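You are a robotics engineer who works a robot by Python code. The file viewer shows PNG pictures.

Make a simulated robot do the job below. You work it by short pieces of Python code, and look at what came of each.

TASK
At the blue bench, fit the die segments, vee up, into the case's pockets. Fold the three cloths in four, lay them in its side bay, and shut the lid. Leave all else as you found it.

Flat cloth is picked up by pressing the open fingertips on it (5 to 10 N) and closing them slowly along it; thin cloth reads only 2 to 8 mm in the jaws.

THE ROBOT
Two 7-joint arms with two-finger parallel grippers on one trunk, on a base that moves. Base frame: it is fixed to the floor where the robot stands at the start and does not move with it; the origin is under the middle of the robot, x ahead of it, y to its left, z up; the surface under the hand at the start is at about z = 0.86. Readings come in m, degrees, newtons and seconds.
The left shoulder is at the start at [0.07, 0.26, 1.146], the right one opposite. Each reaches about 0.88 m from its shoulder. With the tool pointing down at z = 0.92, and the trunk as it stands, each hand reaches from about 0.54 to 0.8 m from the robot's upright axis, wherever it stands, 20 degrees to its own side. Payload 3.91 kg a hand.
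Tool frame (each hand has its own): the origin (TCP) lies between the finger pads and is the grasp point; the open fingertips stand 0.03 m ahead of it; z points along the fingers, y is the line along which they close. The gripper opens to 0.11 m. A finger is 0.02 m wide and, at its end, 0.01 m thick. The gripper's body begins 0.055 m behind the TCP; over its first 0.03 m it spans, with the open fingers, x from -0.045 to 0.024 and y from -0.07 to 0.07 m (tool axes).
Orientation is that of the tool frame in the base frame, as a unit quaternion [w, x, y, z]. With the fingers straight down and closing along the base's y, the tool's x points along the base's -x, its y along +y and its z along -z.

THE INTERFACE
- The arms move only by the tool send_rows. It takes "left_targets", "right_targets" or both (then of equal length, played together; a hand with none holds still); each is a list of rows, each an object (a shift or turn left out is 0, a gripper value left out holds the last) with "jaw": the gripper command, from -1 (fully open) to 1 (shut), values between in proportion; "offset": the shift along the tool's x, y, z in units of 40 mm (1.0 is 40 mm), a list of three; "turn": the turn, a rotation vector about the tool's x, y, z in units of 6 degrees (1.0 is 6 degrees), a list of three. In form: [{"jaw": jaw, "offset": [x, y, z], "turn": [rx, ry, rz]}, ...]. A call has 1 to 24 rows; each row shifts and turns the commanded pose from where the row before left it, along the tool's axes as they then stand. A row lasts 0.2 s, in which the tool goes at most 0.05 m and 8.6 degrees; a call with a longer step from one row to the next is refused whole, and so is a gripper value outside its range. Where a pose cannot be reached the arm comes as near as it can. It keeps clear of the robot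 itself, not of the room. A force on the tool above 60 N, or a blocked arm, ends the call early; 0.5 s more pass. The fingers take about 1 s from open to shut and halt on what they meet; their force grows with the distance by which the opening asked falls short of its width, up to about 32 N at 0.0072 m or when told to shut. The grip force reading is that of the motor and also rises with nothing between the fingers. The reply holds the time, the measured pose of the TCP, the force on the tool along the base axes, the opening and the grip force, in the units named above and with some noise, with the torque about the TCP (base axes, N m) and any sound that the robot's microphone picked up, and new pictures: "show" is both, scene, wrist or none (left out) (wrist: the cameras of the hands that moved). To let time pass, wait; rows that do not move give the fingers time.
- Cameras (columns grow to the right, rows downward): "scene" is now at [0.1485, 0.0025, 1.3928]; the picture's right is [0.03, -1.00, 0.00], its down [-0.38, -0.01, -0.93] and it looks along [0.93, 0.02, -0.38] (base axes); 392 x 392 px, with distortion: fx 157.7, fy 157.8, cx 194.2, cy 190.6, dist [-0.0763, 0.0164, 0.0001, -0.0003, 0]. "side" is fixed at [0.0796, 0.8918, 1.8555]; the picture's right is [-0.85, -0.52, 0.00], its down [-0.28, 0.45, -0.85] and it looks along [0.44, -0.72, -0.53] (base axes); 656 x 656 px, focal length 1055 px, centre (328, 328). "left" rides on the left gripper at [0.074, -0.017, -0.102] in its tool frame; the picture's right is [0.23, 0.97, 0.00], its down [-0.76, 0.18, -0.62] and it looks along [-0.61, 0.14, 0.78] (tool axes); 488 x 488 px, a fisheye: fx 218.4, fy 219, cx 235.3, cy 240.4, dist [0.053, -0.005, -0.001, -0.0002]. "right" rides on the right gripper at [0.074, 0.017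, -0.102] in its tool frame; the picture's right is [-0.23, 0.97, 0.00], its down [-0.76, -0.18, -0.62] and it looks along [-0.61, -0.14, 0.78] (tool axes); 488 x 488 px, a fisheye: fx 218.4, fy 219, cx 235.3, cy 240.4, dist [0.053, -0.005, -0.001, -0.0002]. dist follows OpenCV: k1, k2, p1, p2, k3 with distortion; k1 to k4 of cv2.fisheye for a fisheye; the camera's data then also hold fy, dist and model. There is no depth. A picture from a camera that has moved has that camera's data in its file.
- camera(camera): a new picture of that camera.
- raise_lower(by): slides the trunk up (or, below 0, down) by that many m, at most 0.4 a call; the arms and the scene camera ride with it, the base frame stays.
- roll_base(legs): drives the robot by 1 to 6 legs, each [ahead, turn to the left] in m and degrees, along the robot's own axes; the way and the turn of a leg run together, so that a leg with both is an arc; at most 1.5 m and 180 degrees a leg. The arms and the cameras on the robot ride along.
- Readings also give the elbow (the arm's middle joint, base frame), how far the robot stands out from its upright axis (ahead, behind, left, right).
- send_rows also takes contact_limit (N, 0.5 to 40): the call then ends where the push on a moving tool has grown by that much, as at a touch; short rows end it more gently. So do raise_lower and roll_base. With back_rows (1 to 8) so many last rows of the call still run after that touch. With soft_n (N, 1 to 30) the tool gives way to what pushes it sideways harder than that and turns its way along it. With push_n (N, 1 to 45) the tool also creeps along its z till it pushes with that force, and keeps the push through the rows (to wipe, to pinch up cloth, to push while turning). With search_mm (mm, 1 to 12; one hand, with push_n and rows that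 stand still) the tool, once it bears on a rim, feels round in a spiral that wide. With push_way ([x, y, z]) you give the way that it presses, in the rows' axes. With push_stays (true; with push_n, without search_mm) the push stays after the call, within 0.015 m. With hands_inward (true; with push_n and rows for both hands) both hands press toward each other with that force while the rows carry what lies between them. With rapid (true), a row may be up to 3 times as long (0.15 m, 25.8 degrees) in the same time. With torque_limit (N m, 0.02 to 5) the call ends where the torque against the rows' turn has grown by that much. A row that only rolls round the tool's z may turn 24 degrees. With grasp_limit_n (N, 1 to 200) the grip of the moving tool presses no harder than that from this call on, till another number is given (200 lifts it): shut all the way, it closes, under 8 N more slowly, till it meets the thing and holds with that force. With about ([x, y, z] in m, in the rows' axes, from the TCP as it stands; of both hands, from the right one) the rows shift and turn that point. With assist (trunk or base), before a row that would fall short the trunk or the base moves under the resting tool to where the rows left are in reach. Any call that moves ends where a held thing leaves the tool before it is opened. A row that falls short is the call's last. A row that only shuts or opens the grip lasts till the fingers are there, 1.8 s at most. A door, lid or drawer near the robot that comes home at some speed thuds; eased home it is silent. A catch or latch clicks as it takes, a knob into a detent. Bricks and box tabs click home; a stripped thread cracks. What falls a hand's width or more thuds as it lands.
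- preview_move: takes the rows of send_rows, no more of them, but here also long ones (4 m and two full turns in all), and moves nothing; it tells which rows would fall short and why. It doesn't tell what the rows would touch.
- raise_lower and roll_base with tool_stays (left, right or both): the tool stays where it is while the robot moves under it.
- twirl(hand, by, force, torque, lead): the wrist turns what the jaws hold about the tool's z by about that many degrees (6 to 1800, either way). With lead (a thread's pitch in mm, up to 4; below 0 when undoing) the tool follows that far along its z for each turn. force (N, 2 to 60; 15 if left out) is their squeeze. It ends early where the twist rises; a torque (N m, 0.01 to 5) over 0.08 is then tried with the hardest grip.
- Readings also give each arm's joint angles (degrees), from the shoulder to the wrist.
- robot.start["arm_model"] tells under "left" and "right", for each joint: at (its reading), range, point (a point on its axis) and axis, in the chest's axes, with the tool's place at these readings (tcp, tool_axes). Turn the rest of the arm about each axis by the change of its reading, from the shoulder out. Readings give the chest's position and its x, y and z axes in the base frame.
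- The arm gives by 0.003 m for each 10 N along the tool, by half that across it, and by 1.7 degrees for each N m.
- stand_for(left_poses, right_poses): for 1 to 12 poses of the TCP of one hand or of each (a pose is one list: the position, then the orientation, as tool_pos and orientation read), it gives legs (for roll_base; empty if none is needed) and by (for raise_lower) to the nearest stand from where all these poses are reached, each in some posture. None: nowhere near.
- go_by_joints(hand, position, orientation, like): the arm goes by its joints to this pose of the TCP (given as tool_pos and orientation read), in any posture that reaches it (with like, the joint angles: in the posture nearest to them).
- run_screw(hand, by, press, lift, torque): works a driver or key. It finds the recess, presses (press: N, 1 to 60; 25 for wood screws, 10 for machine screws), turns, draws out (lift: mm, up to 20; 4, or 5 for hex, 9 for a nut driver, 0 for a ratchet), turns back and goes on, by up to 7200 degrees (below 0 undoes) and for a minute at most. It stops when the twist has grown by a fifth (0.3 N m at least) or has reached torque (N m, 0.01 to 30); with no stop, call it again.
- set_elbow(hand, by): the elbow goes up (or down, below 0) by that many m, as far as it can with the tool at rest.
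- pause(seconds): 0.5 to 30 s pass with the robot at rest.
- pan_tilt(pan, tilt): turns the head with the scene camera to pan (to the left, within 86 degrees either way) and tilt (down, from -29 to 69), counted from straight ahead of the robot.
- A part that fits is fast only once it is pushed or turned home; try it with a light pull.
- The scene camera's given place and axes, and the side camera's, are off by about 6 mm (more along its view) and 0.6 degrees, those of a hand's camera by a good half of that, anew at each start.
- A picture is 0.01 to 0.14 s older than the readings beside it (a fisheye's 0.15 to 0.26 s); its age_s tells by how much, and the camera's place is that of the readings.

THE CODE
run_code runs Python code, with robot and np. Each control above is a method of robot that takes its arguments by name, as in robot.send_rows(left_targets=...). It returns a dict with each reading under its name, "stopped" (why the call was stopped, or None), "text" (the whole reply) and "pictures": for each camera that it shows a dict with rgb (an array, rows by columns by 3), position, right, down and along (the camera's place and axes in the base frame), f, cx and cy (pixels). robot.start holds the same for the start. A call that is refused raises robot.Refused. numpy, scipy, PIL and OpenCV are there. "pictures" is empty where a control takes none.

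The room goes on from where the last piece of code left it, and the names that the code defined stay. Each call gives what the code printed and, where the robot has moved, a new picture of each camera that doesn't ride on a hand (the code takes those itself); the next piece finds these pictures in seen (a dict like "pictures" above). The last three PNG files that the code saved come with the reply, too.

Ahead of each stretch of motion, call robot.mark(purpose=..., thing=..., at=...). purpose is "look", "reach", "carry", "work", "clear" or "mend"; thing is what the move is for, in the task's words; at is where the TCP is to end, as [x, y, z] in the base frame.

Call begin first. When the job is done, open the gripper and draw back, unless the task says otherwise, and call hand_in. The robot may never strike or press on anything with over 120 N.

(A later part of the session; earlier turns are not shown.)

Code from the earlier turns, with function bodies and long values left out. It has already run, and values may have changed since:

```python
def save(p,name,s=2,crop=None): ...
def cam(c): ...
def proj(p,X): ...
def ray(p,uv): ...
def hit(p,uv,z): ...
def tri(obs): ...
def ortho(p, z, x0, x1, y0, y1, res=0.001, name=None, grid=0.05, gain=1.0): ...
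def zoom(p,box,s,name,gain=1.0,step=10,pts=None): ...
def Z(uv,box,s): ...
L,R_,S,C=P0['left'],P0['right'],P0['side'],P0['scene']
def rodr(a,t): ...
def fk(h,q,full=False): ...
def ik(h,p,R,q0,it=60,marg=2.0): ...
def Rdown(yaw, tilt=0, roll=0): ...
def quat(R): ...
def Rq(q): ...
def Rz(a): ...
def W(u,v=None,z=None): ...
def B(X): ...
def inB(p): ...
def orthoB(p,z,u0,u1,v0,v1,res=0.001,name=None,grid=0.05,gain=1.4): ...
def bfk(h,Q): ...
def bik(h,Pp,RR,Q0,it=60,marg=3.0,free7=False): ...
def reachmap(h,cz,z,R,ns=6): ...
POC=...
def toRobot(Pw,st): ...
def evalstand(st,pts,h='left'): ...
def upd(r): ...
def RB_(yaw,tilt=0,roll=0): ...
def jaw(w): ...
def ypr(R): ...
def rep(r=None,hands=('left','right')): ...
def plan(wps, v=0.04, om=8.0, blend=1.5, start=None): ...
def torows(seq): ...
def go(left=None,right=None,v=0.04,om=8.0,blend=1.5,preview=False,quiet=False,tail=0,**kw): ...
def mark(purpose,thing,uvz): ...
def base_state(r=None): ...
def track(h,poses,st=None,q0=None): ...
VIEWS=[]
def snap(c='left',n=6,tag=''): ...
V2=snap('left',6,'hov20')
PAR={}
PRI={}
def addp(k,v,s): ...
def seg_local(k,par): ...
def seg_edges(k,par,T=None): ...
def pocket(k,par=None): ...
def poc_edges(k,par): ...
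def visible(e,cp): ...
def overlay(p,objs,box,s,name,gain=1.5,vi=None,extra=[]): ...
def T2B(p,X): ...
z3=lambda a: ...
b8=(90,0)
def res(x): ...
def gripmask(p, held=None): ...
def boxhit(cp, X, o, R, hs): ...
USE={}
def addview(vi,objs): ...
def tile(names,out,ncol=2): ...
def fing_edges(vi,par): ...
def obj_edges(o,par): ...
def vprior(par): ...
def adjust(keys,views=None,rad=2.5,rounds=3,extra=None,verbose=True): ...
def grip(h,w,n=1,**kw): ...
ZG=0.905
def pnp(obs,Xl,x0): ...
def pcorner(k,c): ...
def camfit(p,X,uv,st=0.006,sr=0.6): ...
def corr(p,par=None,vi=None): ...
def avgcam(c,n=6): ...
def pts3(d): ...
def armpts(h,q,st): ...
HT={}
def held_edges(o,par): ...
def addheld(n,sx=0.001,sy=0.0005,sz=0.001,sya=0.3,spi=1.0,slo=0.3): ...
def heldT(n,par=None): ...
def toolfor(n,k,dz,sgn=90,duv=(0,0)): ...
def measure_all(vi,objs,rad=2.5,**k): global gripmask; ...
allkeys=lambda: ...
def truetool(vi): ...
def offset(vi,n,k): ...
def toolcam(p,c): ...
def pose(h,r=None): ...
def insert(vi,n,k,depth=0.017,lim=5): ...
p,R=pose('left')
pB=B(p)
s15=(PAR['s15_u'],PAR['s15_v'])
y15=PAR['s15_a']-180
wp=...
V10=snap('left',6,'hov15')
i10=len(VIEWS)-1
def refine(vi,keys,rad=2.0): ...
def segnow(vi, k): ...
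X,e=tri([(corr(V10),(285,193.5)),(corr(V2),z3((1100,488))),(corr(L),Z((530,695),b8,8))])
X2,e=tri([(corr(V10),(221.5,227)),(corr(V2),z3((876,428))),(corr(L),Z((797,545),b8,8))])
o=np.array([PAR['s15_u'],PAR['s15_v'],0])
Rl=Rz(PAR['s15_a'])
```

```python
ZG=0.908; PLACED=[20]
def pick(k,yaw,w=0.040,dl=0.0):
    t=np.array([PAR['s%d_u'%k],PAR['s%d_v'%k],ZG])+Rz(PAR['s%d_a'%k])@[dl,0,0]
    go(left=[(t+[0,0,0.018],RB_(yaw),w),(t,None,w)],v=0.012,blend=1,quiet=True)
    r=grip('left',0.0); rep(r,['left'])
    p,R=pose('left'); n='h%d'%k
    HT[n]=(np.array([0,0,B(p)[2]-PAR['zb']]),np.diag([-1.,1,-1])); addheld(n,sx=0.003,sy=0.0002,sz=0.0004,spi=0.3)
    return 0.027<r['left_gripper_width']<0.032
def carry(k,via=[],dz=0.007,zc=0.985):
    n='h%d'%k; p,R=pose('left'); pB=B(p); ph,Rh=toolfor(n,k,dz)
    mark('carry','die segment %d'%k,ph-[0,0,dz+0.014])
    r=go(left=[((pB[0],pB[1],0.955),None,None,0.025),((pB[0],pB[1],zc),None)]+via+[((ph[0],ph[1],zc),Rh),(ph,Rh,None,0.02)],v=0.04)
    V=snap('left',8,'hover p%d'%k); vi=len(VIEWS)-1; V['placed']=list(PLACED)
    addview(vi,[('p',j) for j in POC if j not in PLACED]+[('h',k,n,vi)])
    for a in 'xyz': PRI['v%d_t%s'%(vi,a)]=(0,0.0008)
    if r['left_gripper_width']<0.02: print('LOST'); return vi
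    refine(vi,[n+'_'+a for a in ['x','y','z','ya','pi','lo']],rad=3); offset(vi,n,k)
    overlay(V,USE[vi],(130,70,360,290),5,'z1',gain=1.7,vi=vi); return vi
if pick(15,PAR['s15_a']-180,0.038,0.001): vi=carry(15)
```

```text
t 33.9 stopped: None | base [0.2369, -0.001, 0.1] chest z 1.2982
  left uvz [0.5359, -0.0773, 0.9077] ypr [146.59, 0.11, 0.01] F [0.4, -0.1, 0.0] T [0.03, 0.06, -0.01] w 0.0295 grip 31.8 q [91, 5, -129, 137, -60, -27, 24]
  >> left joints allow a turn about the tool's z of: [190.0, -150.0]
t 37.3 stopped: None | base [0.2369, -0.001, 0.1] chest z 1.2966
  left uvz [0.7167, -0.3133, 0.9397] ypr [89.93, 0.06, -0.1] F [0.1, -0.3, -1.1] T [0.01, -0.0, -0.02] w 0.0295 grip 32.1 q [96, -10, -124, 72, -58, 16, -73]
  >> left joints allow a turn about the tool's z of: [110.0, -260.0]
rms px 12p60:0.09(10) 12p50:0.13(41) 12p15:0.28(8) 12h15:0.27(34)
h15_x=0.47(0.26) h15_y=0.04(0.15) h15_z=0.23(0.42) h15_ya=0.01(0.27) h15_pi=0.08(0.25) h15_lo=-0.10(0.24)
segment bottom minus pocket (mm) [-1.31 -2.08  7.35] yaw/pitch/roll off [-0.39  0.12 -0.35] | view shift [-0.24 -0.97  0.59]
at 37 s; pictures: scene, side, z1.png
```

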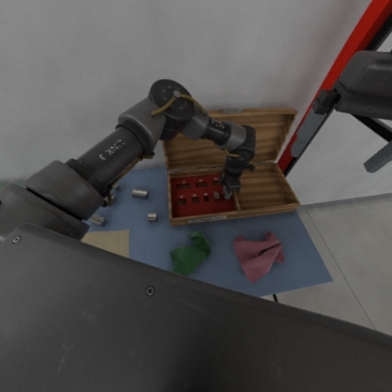

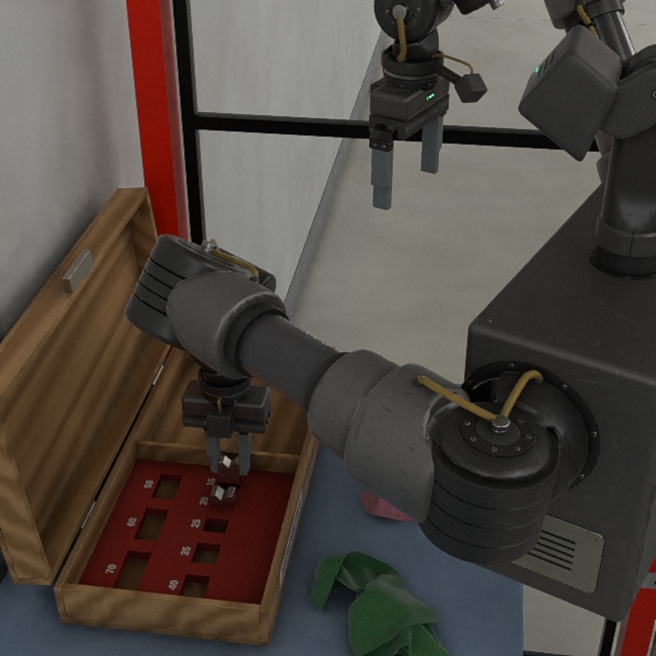

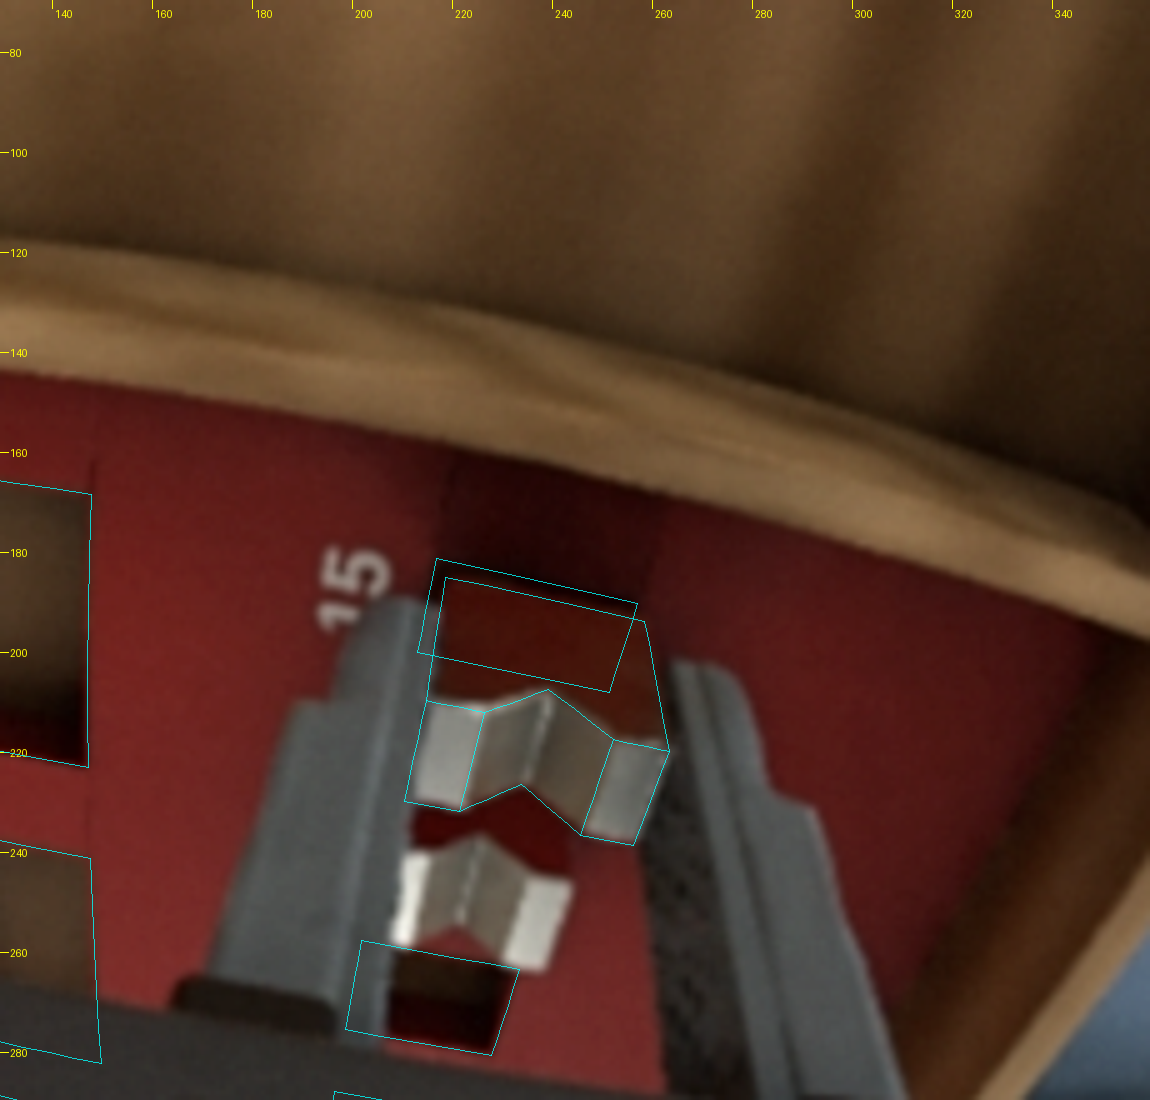

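```python
zoom(VIEWS[vi],(200,165,280,245),12,'z2',3.0,10,[proj(corr(VIEWS[vi],vi=vi),np.array(e[:2])) for e in poc_edges(15,PAR)][:0])
dep=insert(vi,'h15',15)
```

```text
segment bottom minus pocket (mm) [-1.31 -2.08  7.35] yaw/pitch/roll off [-0.39  0.12 -0.35] | view shift [-0.24 -0.97  0.59]
t 39.4 stopped: stopped in row 7 (left hand): the force on the tool changed by as much as was asked; the commanded pose now lies on the row's line, as far along as the tool got | base [0.2369, -0.001, 0.1] chest z 1.2965
  left uvz [0.7183, -0.3117, 0.92] ypr [90.5, 0.16, 0.38] F [0.5, 0.3, -1.2] T [-0.05, 0.06, 0.0] w 0.0295 grip 32.1 q [93, -10, -125, 69, -57, 15, -74]
  >> left joints allow a turn about the tool's z of: [110.0, -260.0] | stopped in row 7 (left hand): the force on the tool changed by as much as was asked; the commanded pose now lies on the row's line, as far along as the tool got
aim [ 0.7185 -0.3123] now [ 0.7184 -0.3124  0.92  ] depth mm 11.9
at 39 s; pictures: scene, side, z2.png
```

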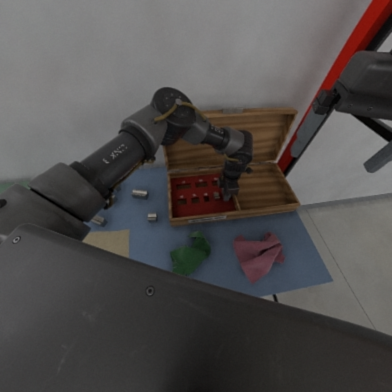

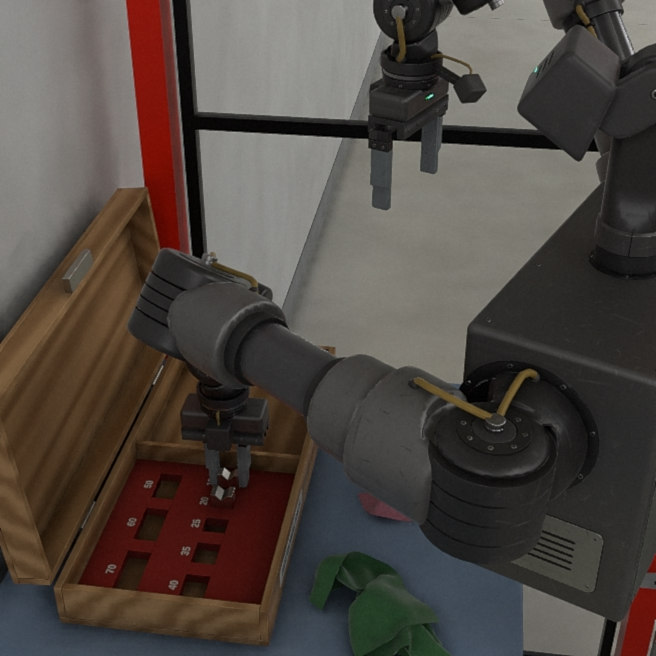

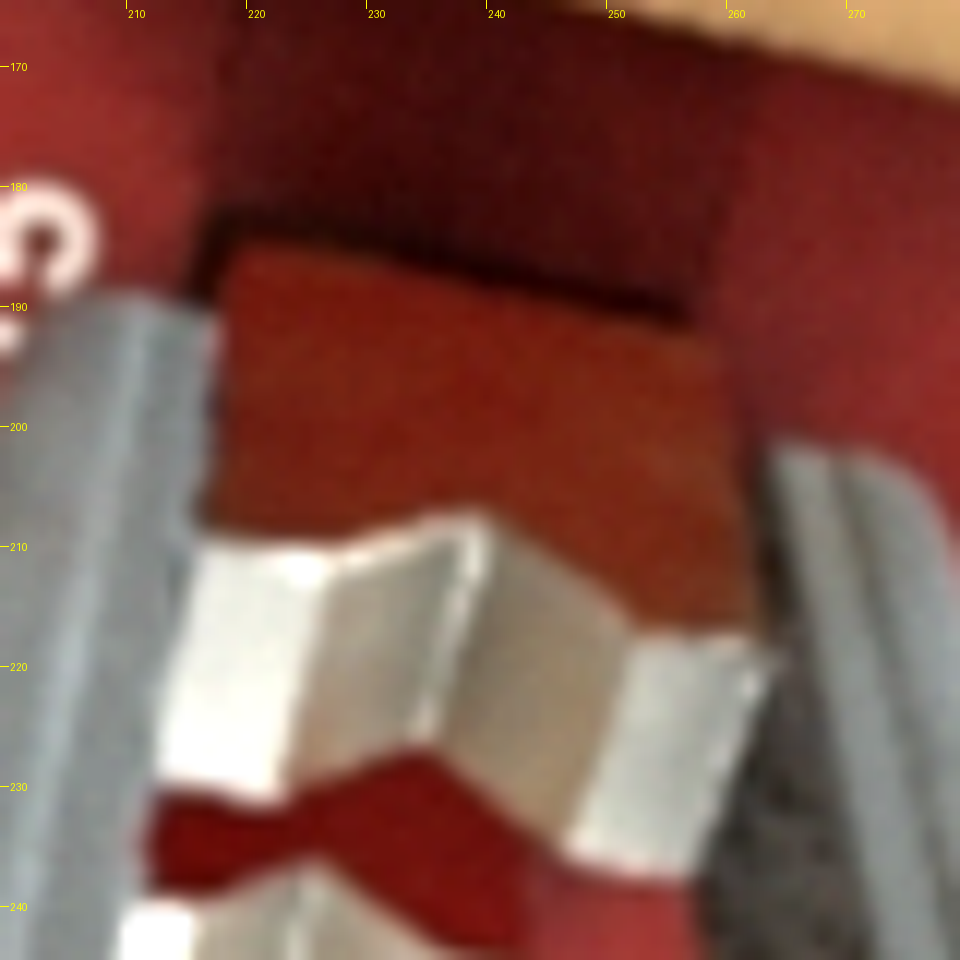

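```python
def fetch(kprev,k,yaw,w=0.044,zc=0.975):
    p,R=pose('left'); pB=B(p)
    mark('clear','die segment %d'%kprev,(pB[0],pB[1],0.96))
    grip('left',w); PLACED.append(kprev)
    s=(PAR['s%d_u'%k],PAR['s%d_v'%k])
    mark('reach','die segment %d'%k,(*s,ZG))
    go(left=[((pB[0],pB[1],0.95),None,w,0.025),((pB[0],pB[1]+0.005,zc),None,w),((*s,zc),RB_(yaw),w),((*s,0.94),None,w,0.025)])
    V=snap('left',5,'hov%d'%k); vi=len(VIEWS)-1; addview(vi,[('s',k)]); segnow(vi,k)
    overlay(V,[('s',k)],(150,110,340,290),5,'z2',gain=1.6)
    a=PAR['s%d_a'%k]; return a+180*round((yaw-a)/180)
y=fetch(15,35,PAR['s35_a']-360)
if pick(35,y,0.044): vi=carry(35)
```

```text
t 43.2 stopped: None | base [0.2369, -0.001, 0.1] chest z 1.2943
  left uvz [0.654, 0.0202, 0.9406] ypr [85.89, 0.23, -0.12] F [0.6, 0.1, 0.1] T [-0.01, 0.08, 0.0] w 0.0435 grip 0.1 q [97, 38, -126, 134, -63, -17, -71]
  >> left joints allow a turn about the tool's z of: [100.0, -240.0]
rms px 13s35:0.32(61)
s35_u=654.96(0.07) s35_v=18.64(0.15) s35_a=85.37(0.36)
moved by [ 0.11  0.28 -0.27]
t 45.2 stopped: None | base [0.2369, -0.001, 0.1] chest z 1.2944
  left uvz [0.6554, 0.0193, 0.9085] ypr [85.07, 0.18, 0.14] F [0.0, 0.0, 0.7] T [-0.02, 0.04, 0.0] w 0.0298 grip 32.3 q [92, 38, -126, 130, -61, -20, -76]
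  >> left joints allow a turn about the tool's z of: [90.0, -240.0]
t 48.0 stopped: None | base [0.2369, -0.001, 0.1] chest z 1.2957
  left uvz [0.7165, -0.1745, 0.9404] ypr [90.5, -0.1, -0.06] F [-0.1, -0.4, -2.8] T [0.04, 0.0, 0.0] w 0.0298 grip 32.3 q [96, 13, -119, 101, -62, 0, -70]
  >> left joints allow a turn about the tool's z of: [110.0, -250.0]
rms px 14p70:0.18(37) 14p60:0.15(58) 14p50:0.31(10) 14p40:0.18(4) 14p35:0.44(10) 14p25:0.19(38) 14h35:0.21(55)
h35_x=-0.37(0.22) h35_y=0.08(0.15) h35_z=0.18(0.33) h35_ya=0.04(0.22) h35_pi=-0.21(0.26) h35_lo=-0.13(0.25)
segment bottom minus pocket (mm) [-0.46 -1.21  8.41] yaw/pitch/roll off [ 0.1   0.05 -0.16] | view shift [ 0.16 -0.17  1.59]
at 48 s; pictures: scene, side, z2.png, z1.png
```

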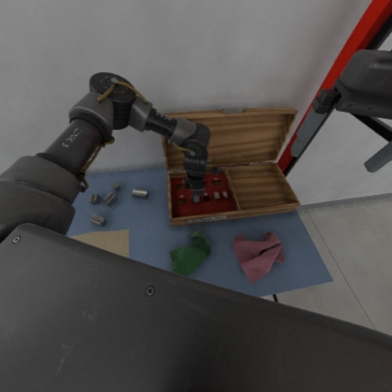

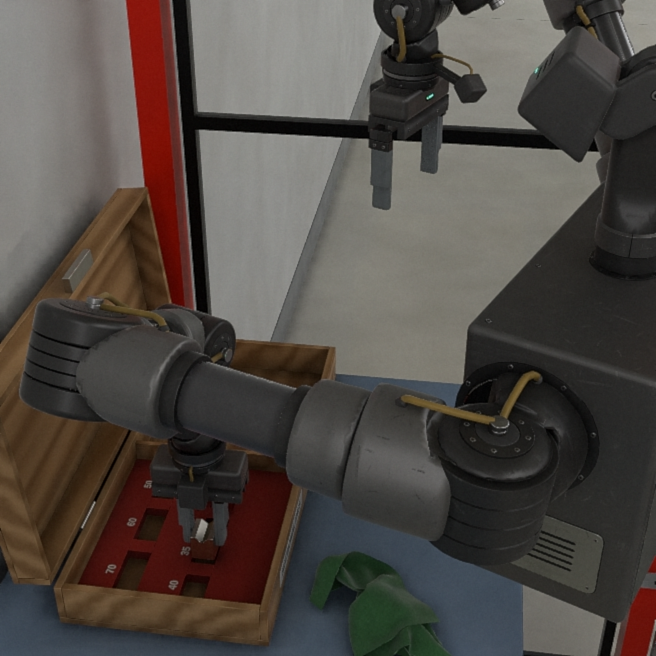

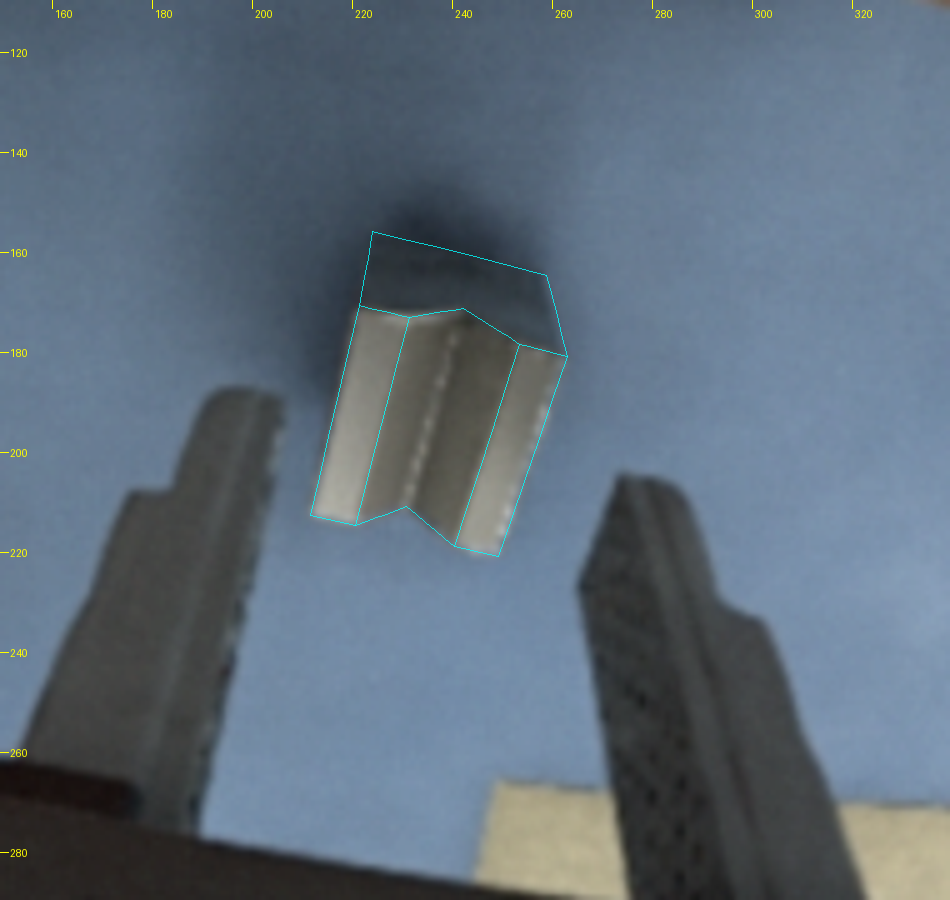

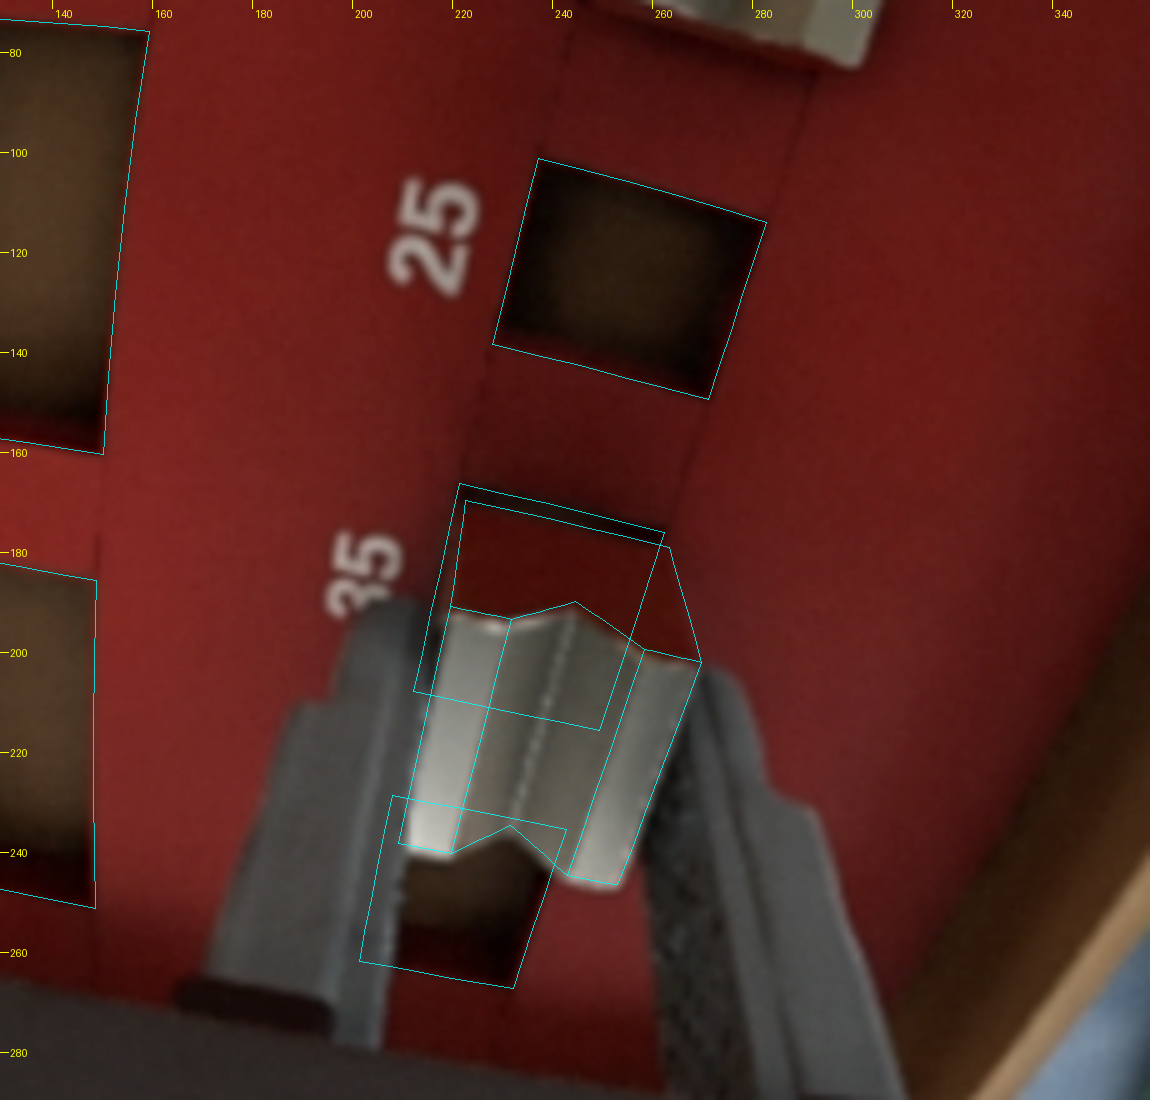

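```python
dep=insert(vi,'h35',35)
YAW={70:PAR['s70_a']-360,60:PAR['s60_a']-360,50:PAR['s50_a']-180,40:PAR['s40_a']-180,25:PAR['s25_a']-180}
st=base_state()
for k,y in YAW.items():
    s=np.array([PAR['s%d_u'%k],PAR['s%d_v'%k],0.975]); pk=pocket(k); pk[2]=0.975; p0=B(pose('left')[0])
    ps=[(W(p0+(s-p0)*t),RB_(-270+(y+270)*t)) for t in np.linspace(0,1,6)]+[(W(s-[0,0,0.067]),RB_(y))]+[(W(s+(pk-s)*t),RB_(y+(-270-y)*t)) for t in np.linspace(0,1,6)]+[(W(pk-[0,0,0.055]),RB_(-270))]
    o=track('left',ps)
    for j in (6,-1): print(k,o[j][0].round(),round(max(e for q,e in o),4),{a:b.round(2).tolist() for a,b in armpts('left',o[j][0],st).items()})
```

```text
segment bottom minus pocket (mm) [-0.46 -1.21  8.41] yaw/pitch/roll off [ 0.1   0.05 -0.16] | view shift [ 0.16 -0.17  1.59]
t 50.0 stopped: stopped in row 7 (left hand): the force on the tool changed by as much as was asked; the commanded pose now lies on the row's line, as far along as the tool got | base [0.2369, -0.001, 0.1] chest z 1.2956
  left uvz [0.7172, -0.1734, 0.9206] ypr [90.34, 0.06, 0.32] F [0.7, -0.3, -1.8] T [0.07, 0.05, 0.0] w 0.0298 grip 32.2 q [93, 12, -120, 99, -61, -1, -72]
  >> left joints allow a turn about the tool's z of: [110.0, -250.0] | stopped in row 7 (left hand): the force on the tool changed by as much as was asked; the commanded pose now lies on the row's line, as far along as the tool got
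aim [ 0.7172 -0.1742] now [ 0.7175 -0.1743  0.9204] depth mm 11.3
70 [  98.   48. -132.  108.  -54.   -5. -116.] 0.0 {'elbow': [0.74, 0.26, 1.31], 'j5': [0.79, 0.08, 1.18], 'wrist': [0.79, 0.08, 1.1], 'cam': [0.78, 0.0, 1.01]}
70 [  94.   19. -123.   88.  -58.    5.  -88.] 0.0 {'elbow': [0.76, 0.07, 1.31], 'j5': [0.8, -0.13, 1.19], 'wrist': [0.8, -0.13, 1.11], 'cam': [0.82, -0.2, 1.02]}
60 [ 110.   83. -144.  126.  -60.  -17. -148.] 0.0 {'elbow': [0.59, 0.44, 1.29], 'j5': [0.69, 0.27, 1.17], 'wrist': [0.67, 0.25, 1.1], 'cam': [0.65, 0.18, 1.01]}
60 [  94.    4. -127.   73.  -56.   14.  -86.] 0.0 {'elbow': [0.74, -0.02, 1.31], 'j5': [0.78, -0.22, 1.19], 'wrist': [0.8, -0.22, 1.11], 'cam': [0.82, -0.29, 1.02]}
50 [ 100.   70. -132.  109.  -58.   -7.  -68.] 0.0 {'elbow': [0.66, 0.38, 1.3], 'j5': [0.78, 0.22, 1.17], 'wrist': [0.77, 0.22, 1.1], 'cam': [0.84, 0.19, 1.01]}
50 [  91.   -9. -129.   52.  -58.   24.  -90.] 0.0 {'elbow': [0.69, -0.1, 1.28], 'j5': [0.77, -0.29, 1.18], 'wrist': [0.8, -0.29, 1.11], 'cam': [0.82, -0.37, 1.02]}
40 [ 101.   78. -131.  100.  -59.   -3.  -43.] 0.0 {'elbow': [0.62, 0.42, 1.3], 'j5': [0.79, 0.3, 1.18], 'wrist': [0.78, 0.3, 1.1], 'cam': [0.86, 0.32, 1.01]}
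40 [  94.   20. -122.  108.  -60.   -5.  -73.] 0.0 {'elbow': [0.76, 0.08, 1.31], 'j5': [0.72, -0.12, 1.19], 'wrist': [0.72, -0.11, 1.11], 'cam': [0.73, -0.19, 1.02]}
25 [  98.   61. -131.   93.  -56.    2.  -87.] 0.0 {'elbow': [0.7, 0.34, 1.3], 'j5': [0.84, 0.2, 1.18], 'wrist': [0.84, 0.2, 1.1], 'cam': [0.9, 0.16, 1.01]}
25 [  93.    4. -120.   89.  -60.    4.  -73.] 0.0 {'elbow': [0.74, -0.02, 1.3], 'j5': [0.71, -0.23, 1.19], 'wrist': [0.72, -0.23, 1.11], 'cam': [0.73, -0.3, 1.02]}
at 50 s; pictures: scene, side
```

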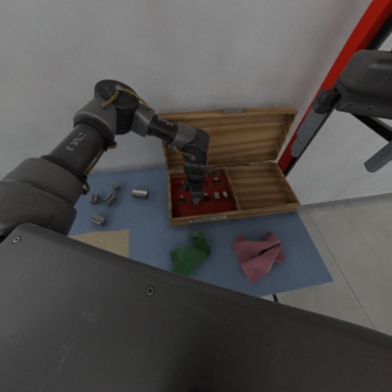

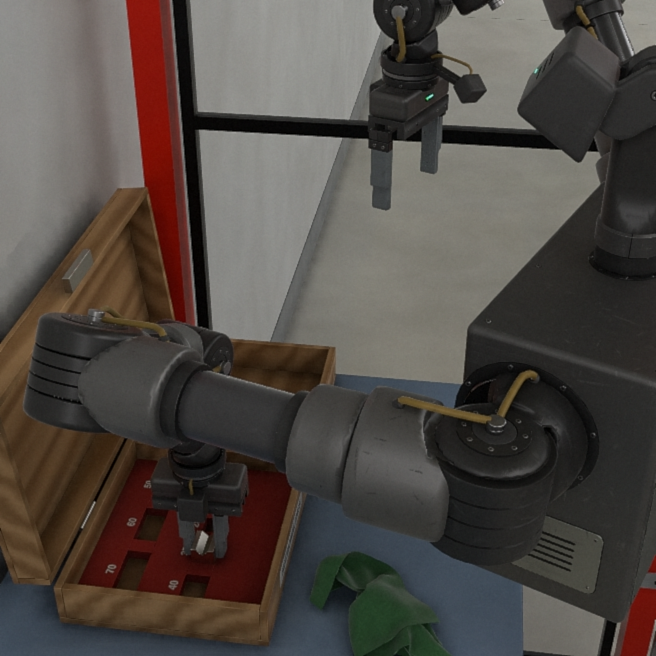

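```python
def fetch(kprev,k,yaw,w=0.044,zc=0.975,via=None):
    p,R=pose('left'); pB=B(p)
    mark('clear','die segment %d'%kprev,(pB[0],pB[1],0.96))
    grip('left',w); PLACED.append(kprev)
    s=(PAR['s%d_u'%k],PAR['s%d_v'%k])
    mark('reach','die segment %d'%k,(*s,ZG))
    mid=[]
    if via is not None:
        f=(via[1]-pB[1])/(s[1]-pB[1]); mid=[((*via,zc),RB_(-270+(yaw+270)*f),w)]
    go(left=[((pB[0],pB[1],0.95),None,w,0.025),((pB[0],pB[1]+0.005,zc),None,w)]+mid+[((*s,zc),RB_(yaw),w),((*s,0.94),None,w,0.025)])
    V=snap('left',5,'hov%d'%k); vi=len(VIEWS)-1; addview(vi,[('s',k)]); segnow(vi,k)
    overlay(V,[('s',k)],(150,110,340,290),4,'z2',gain=1.6)
    a=PAR['s%d_a'%k]; return a+180*round((yaw-a)/180)
y=fetch(35,70,YAW[70])
if pick(70,y,0.044): vi=carry(70)
```

```text
t 53.7 stopped: None | base [0.2369, -0.001, 0.1] chest z 1.2965
  left uvz [0.7849, 0.0827, 0.9405] ypr [75.04, 0.1, 0.24] F [0.3, -0.0, 0.0] T [0.02, 0.05, 0.0] w 0.0438 grip 0.1 q [97, 52, -122, 110, -64, -4, -116]
  >> left joints allow a turn about the tool's z of: [60.0, -290.0]
rms px 15s70:0.29(101)
s70_u=784.93(0.06) s70_v=81.36(0.14) s70_a=74.67(0.15)
moved by [-0.08  0.63 -0.12]
t 55.6 stopped: None | base [0.237, -0.001, 0.1] chest z 1.2965
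  left uvz [0.785, 0.0818, 0.908] ypr [74.47, 0.08, -0.09] F [2.5, 0.0, -0.1] T [0.06, 0.02, 0.0] w 0.0298 grip 32.1 q [93, 51, -122, 107, -61, -7, -118]
  >> left joints allow a turn about the tool's z of: [50.0, -290.0]
t 58.6 stopped: None | base [0.2369, -0.001, 0.1] chest z 1.2956
  left uvz [0.8017, -0.1288, 0.9398] ypr [90.34, -0.03, 0.25] F [0.7, 0.3, -5.4] T [-0.02, 0.1, 0.01] w 0.0298 grip 32.0 q [93, 21, -115, 88, -66, 4, -89]
  >> left joints allow a turn about the tool's z of: [90.0, -260.0]
rms px 16p70:0.13(10) 16p60:0.26(67) 16p40:0.11(29) 16p25:0.13(31) 16h70:0.22(97)
h70_x=-0.02(0.15) h70_y=0.04(0.14) h70_z=0.30(0.26) h70_ya=0.04(0.10) h70_pi=-0.35(0.21) h70_lo=-0.17(0.24)
segment bottom minus pocket (mm) [-0.44 -0.5   7.63] yaw/pitch/roll off [-0.04 -0.25 -0.03] | view shift [-0.14 -0.28  0.89]
at 59 s; pictures: scene, side, z2.png, z1.png
```

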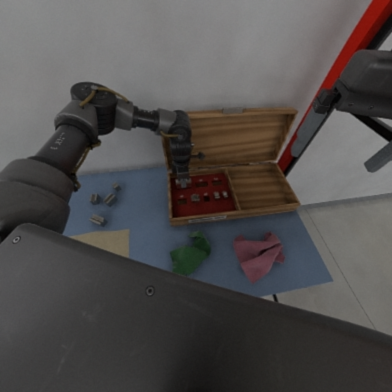

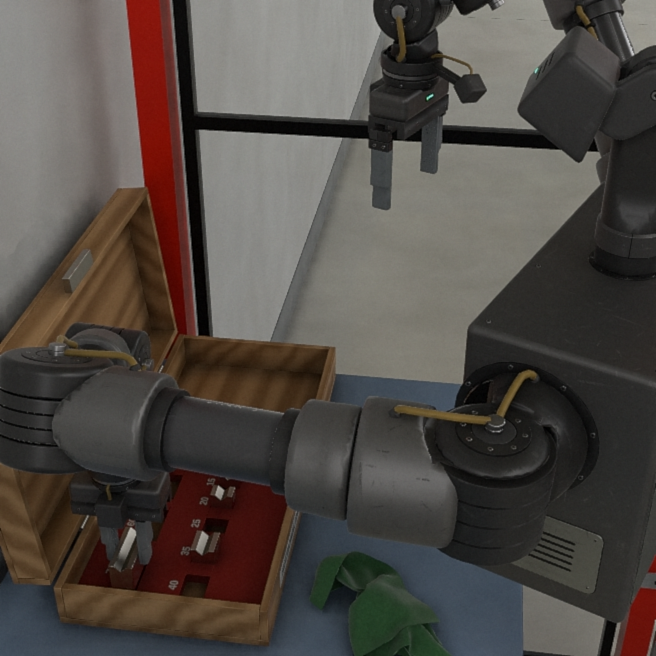

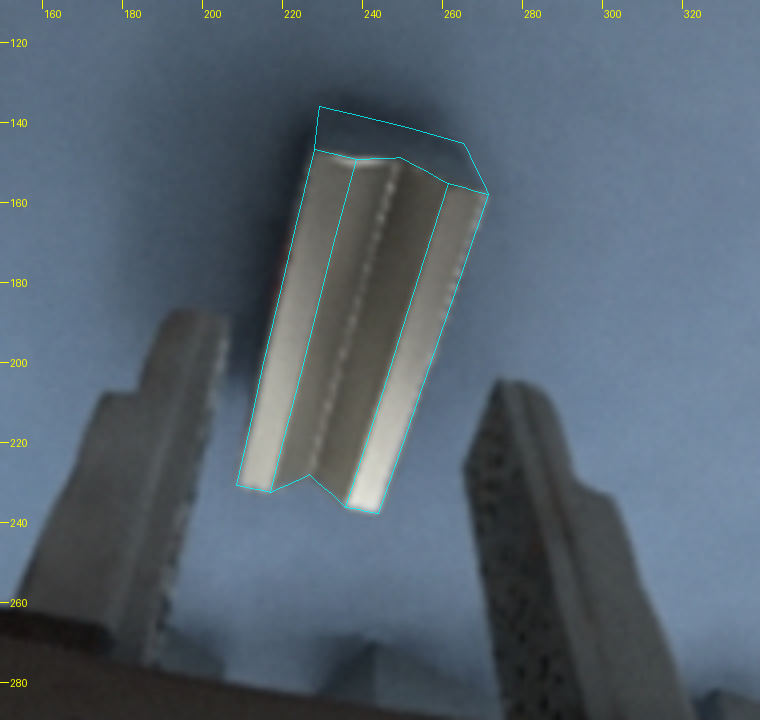

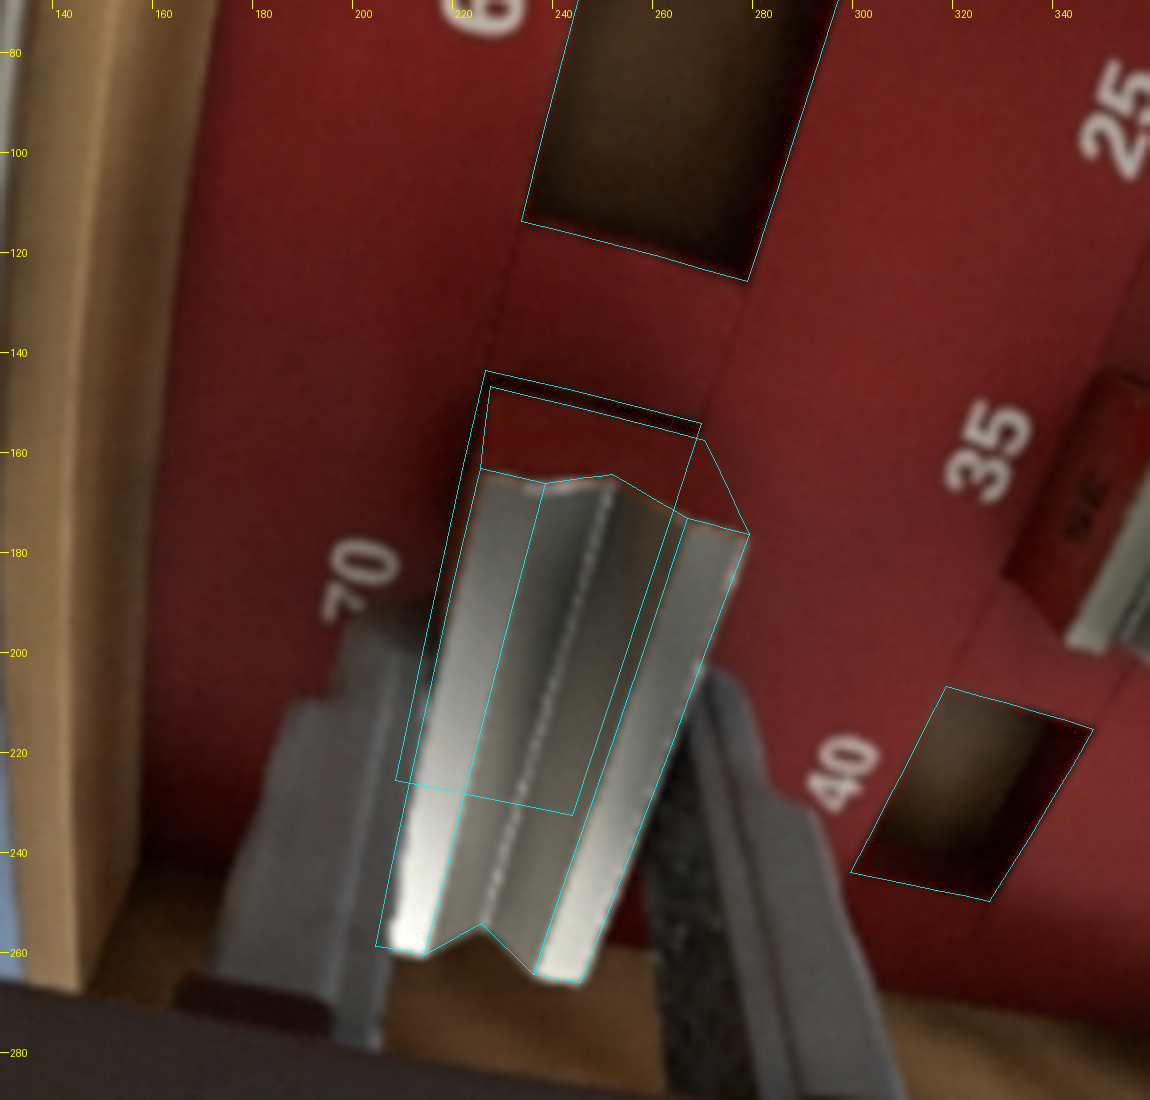

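```python
dep=insert(vi,'h70',70,lim=7)
if dep>0.0105:
    y=fetch(70,60,YAW[60])
    if pick(60,y,0.044): vi=carry(60)
```

```text
segment bottom minus pocket (mm) [-0.44 -0.5   7.63] yaw/pitch/roll off [-0.04 -0.25 -0.03] | view shift [-0.14 -0.28  0.89]
t 60.6 stopped: stopped in row 7 (left hand): the force on the tool changed by as much as was asked; the commanded pose now lies on the row's line, as far along as the tool got | base [0.2369, -0.001, 0.1] chest z 1.2955
  left uvz [0.8026, -0.1282, 0.9202] ypr [90.34, 0.0, 0.41] F [0.1, 0.1, -5.5] T [-0.02, -0.01, -0.01] w 0.03 grip 31.6 q [91, 21, -116, 87, -65, 2, -91]
  >> left joints allow a turn about the tool's z of: [90.0, -270.0] | stopped in row 7 (left hand): the force on the tool changed by as much as was asked; the commanded pose now lies on the row's line, as far along as the tool got
aim [ 0.8024 -0.129 ] now [ 0.8028 -0.129   0.9201] depth mm 11.8
t 64.7 stopped: None | base [0.2369, -0.001, 0.1] chest z 1.2963
  left uvz [0.6676, 0.256, 0.9396] ypr [63.2, -0.08, 0.08] F [0.4, 0.3, -0.4] T [-0.01, 0.07, 0.0] w 0.0438 grip 0.1 q [99, 87, -123, 129, -71, -14, -145]
  >> left joints allow a turn about the tool's z of: [20.0, -310.0]
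rms px 17s60:0.39(91)
s60_u=667.30(0.08) s60_v=254.44(0.12) s60_a=63.00(0.18)
moved by [-0.28  0.14 -0.06]
t 67.1 stopped: None | base [0.2369, -0.001, 0.1] chest z 1.2963
  left uvz [0.667, 0.2554, 0.9079] ypr [62.72, -0.09, 0.24] F [0.1, 0.6, -0.2] T [0.1, -0.02, 0.02] w 0.0298 grip 32.3 q [94, 85, -126, 126, -63, -18, -148]
  >> left joints allow a turn about the tool's z of: [20.0, -320.0]
t 71.5 stopped: None | base [0.2369, -0.001, 0.1] chest z 1.2957
  left uvz [0.8038, -0.2171, 0.9394] ypr [90.6, -0.03, 0.25] F [0.4, 0.1, -4.7] T [-0.01, 0.05, -0.01] w 0.0298 grip 31.7 q [92, 7, -116, 72, -66, 10, -90]
  >> left joints allow a turn about the tool's z of: [100.0, -270.0]
rms px 18p60:0.36(10) 18p50:0.21(58) 18p25:0.12(25) 18h60:0.23(86)
h60_x=0.32(0.20) h60_y=0.09(0.16) h60_z=0.14(0.26) h60_ya=0.02(0.13) h60_pi=-0.53(0.26) h60_lo=-0.16(0.26)
segment bottom minus pocket (mm) [ 1.1  -1.18  7.13] yaw/pitch/roll off [ 0.21 -0.41  0.01] | view shift [ 0.   -0.62  0.7 ]
at 72 s; pictures: scene, side, z2.png, z1.png
```

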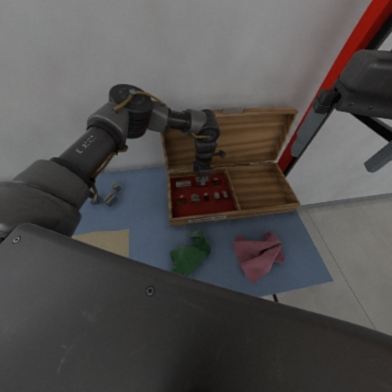

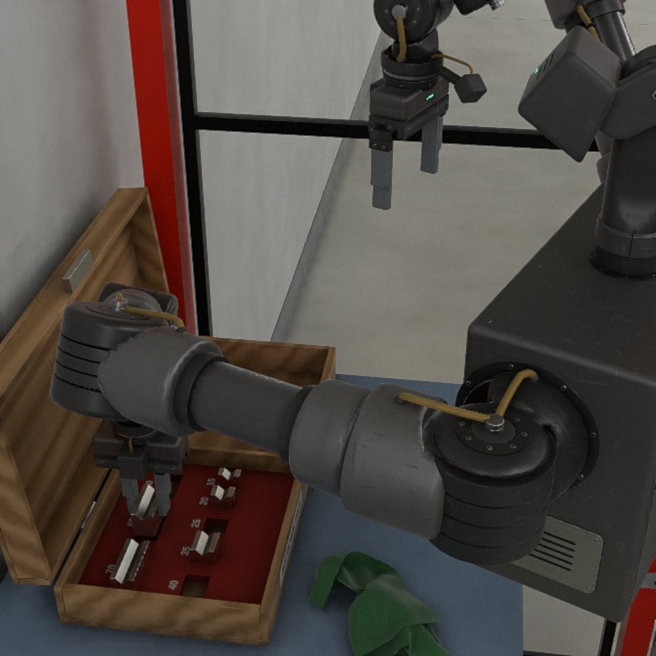

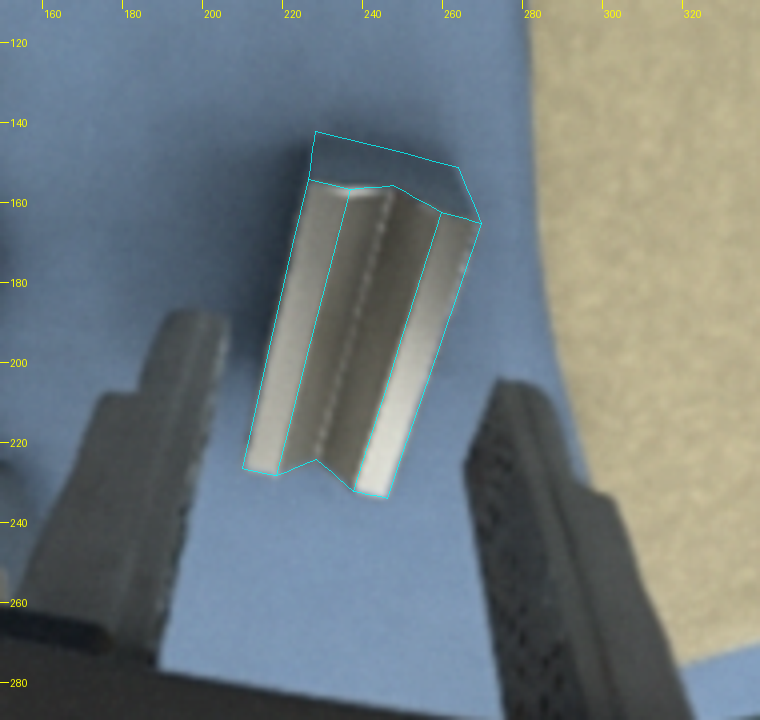

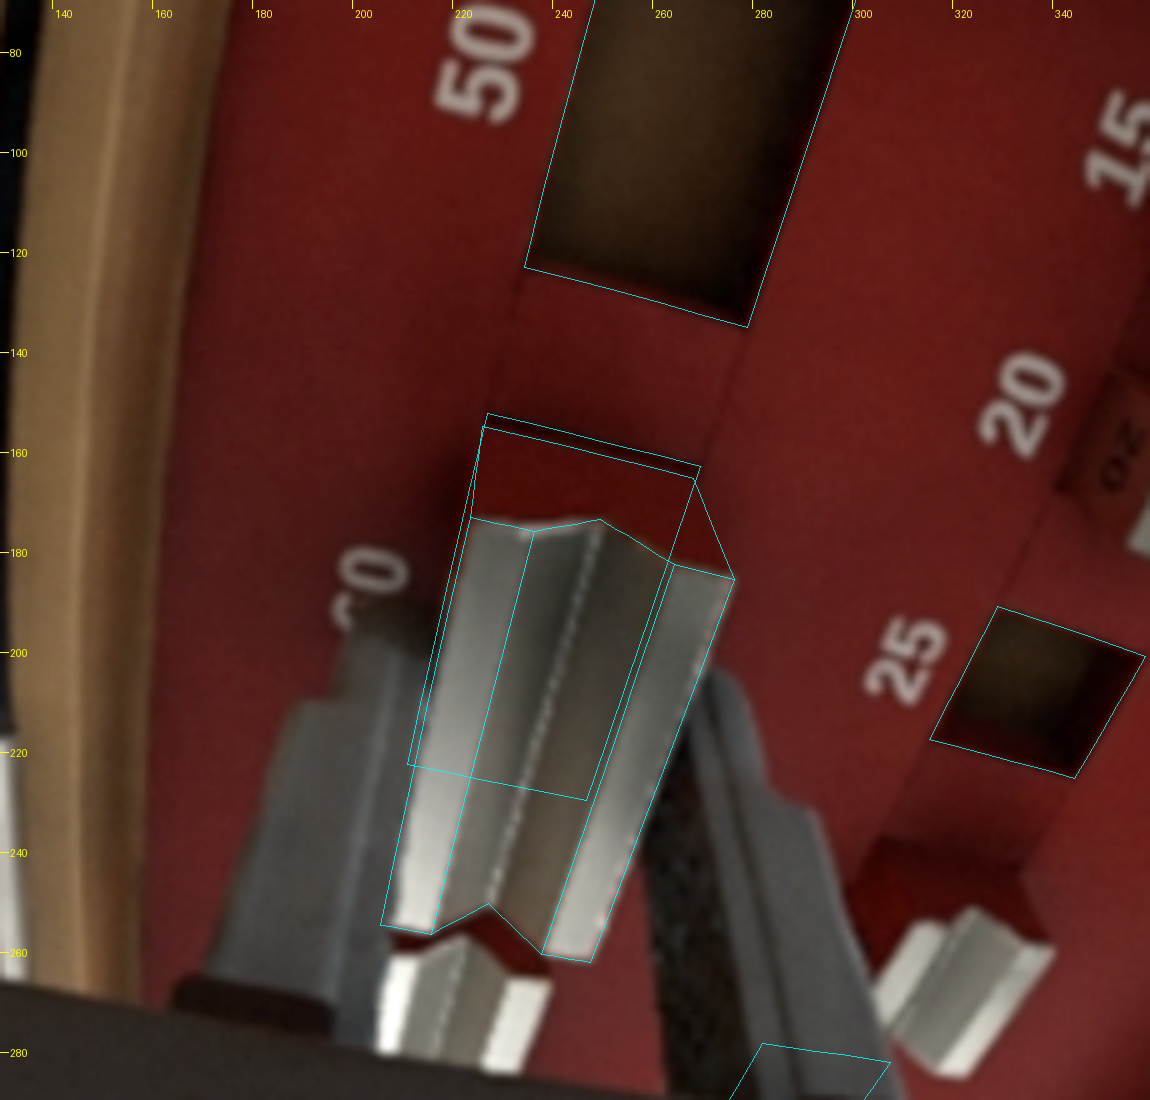

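```python
dep=insert(vi,'h60',60,lim=7)
if dep>0.0105:
    y=fetch(60,50,YAW[50],via=(0.765,-0.03))
    if pick(50,y,0.044): vi=carry(50,via=[((0.76,-0.04,0.985),RB_(-244))])
```

```text
segment bottom minus pocket (mm) [ 1.1  -1.18  7.13] yaw/pitch/roll off [ 0.21 -0.41  0.01] | view shift [ 0.   -0.62  0.7 ]
t 73.7 stopped: stopped in row 7 (left hand): the force on the tool changed by as much as was asked; the commanded pose now lies on the row's line, as far along as the tool got | base [0.2369, -0.001, 0.1] chest z 1.2957
  left uvz [0.8029, -0.216, 0.92] ypr [90.6, -0.03, 0.25] F [0.4, 0.5, -2.2] T [-0.01, 0.01, 0.02] w 0.0298 grip 32.0 q [90, 7, -117, 71, -65, 9, -91]
  >> left joints allow a turn about the tool's z of: [100.0, -270.0] | stopped in row 7 (left hand): the force on the tool changed by as much as was asked; the commanded pose now lies on the row's line, as far along as the tool got
aim [ 0.8029 -0.2165] now [ 0.8031 -0.2168  0.9199] depth mm 12.2
t 78.8 stopped: None | base [0.2369, -0.001, 0.1] chest z 1.2959
  left uvz [0.7664, 0.2202, 0.9389] ypr [143.61, -0.26, 0.2] F [0.3, -0.1, 0.1] T [0.02, 0.04, 0.0] w 0.0438 grip 0.1 q [96, 74, -119, 112, -68, -6, -68]
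  >> left joints allow a turn about the tool's z of: [100.0, -240.0]
rms px 19s50:0.24(83)
s50_u=769.13(0.10) s50_v=219.15(0.08) s50_a=-36.89(0.21)
moved by [ 0.55  0.04 -0.29]
t 80.7 stopped: None | base [0.2369, -0.001, 0.1] chest z 1.2959
  left uvz [0.7692, 0.2197, 0.9078] ypr [143.14, 0.26, -0.2] F [-0.2, -0.7, 0.5] T [-0.02, 0.01, -0.01] w 0.0298 grip 31.8 q [91, 72, -120, 108, -63, -8, -70]
  >> left joints allow a turn about the tool's z of: [100.0, -240.0]
t 85.2 stopped: None | base [0.2369, -0.001, 0.1] chest z 1.2951
  left uvz [0.8019, -0.2956, 0.9396] ypr [90.34, 0.13, 0.22] F [0.4, -0.4, -3.3] T [0.06, 0.03, -0.01] w 0.0298 grip 32.2 q [92, -8, -123, 52, -63, 21, -92]
  >> left joints allow a turn about the tool's z of: [100.0, -280.0]
rms px 20p50:0.21(5) 20p25:0.30(3) 20h50:0.64(19)
h50_x=-0.26(0.23) h50_y=0.50(0.44) h50_z=0.13(0.41) h50_ya=-0.14(0.31) h50_pi=-0.38(0.32) h50_lo=-0.32(0.50)
segment bottom minus pocket (mm) [ 0.53 -2.56  8.39] yaw/pitch/roll off [-0.2  -0.37 -0.3 ] | view shift [ 2.07 -0.64  1.64]
at 85 s; pictures: scene, side, z2.png, z1.png
```

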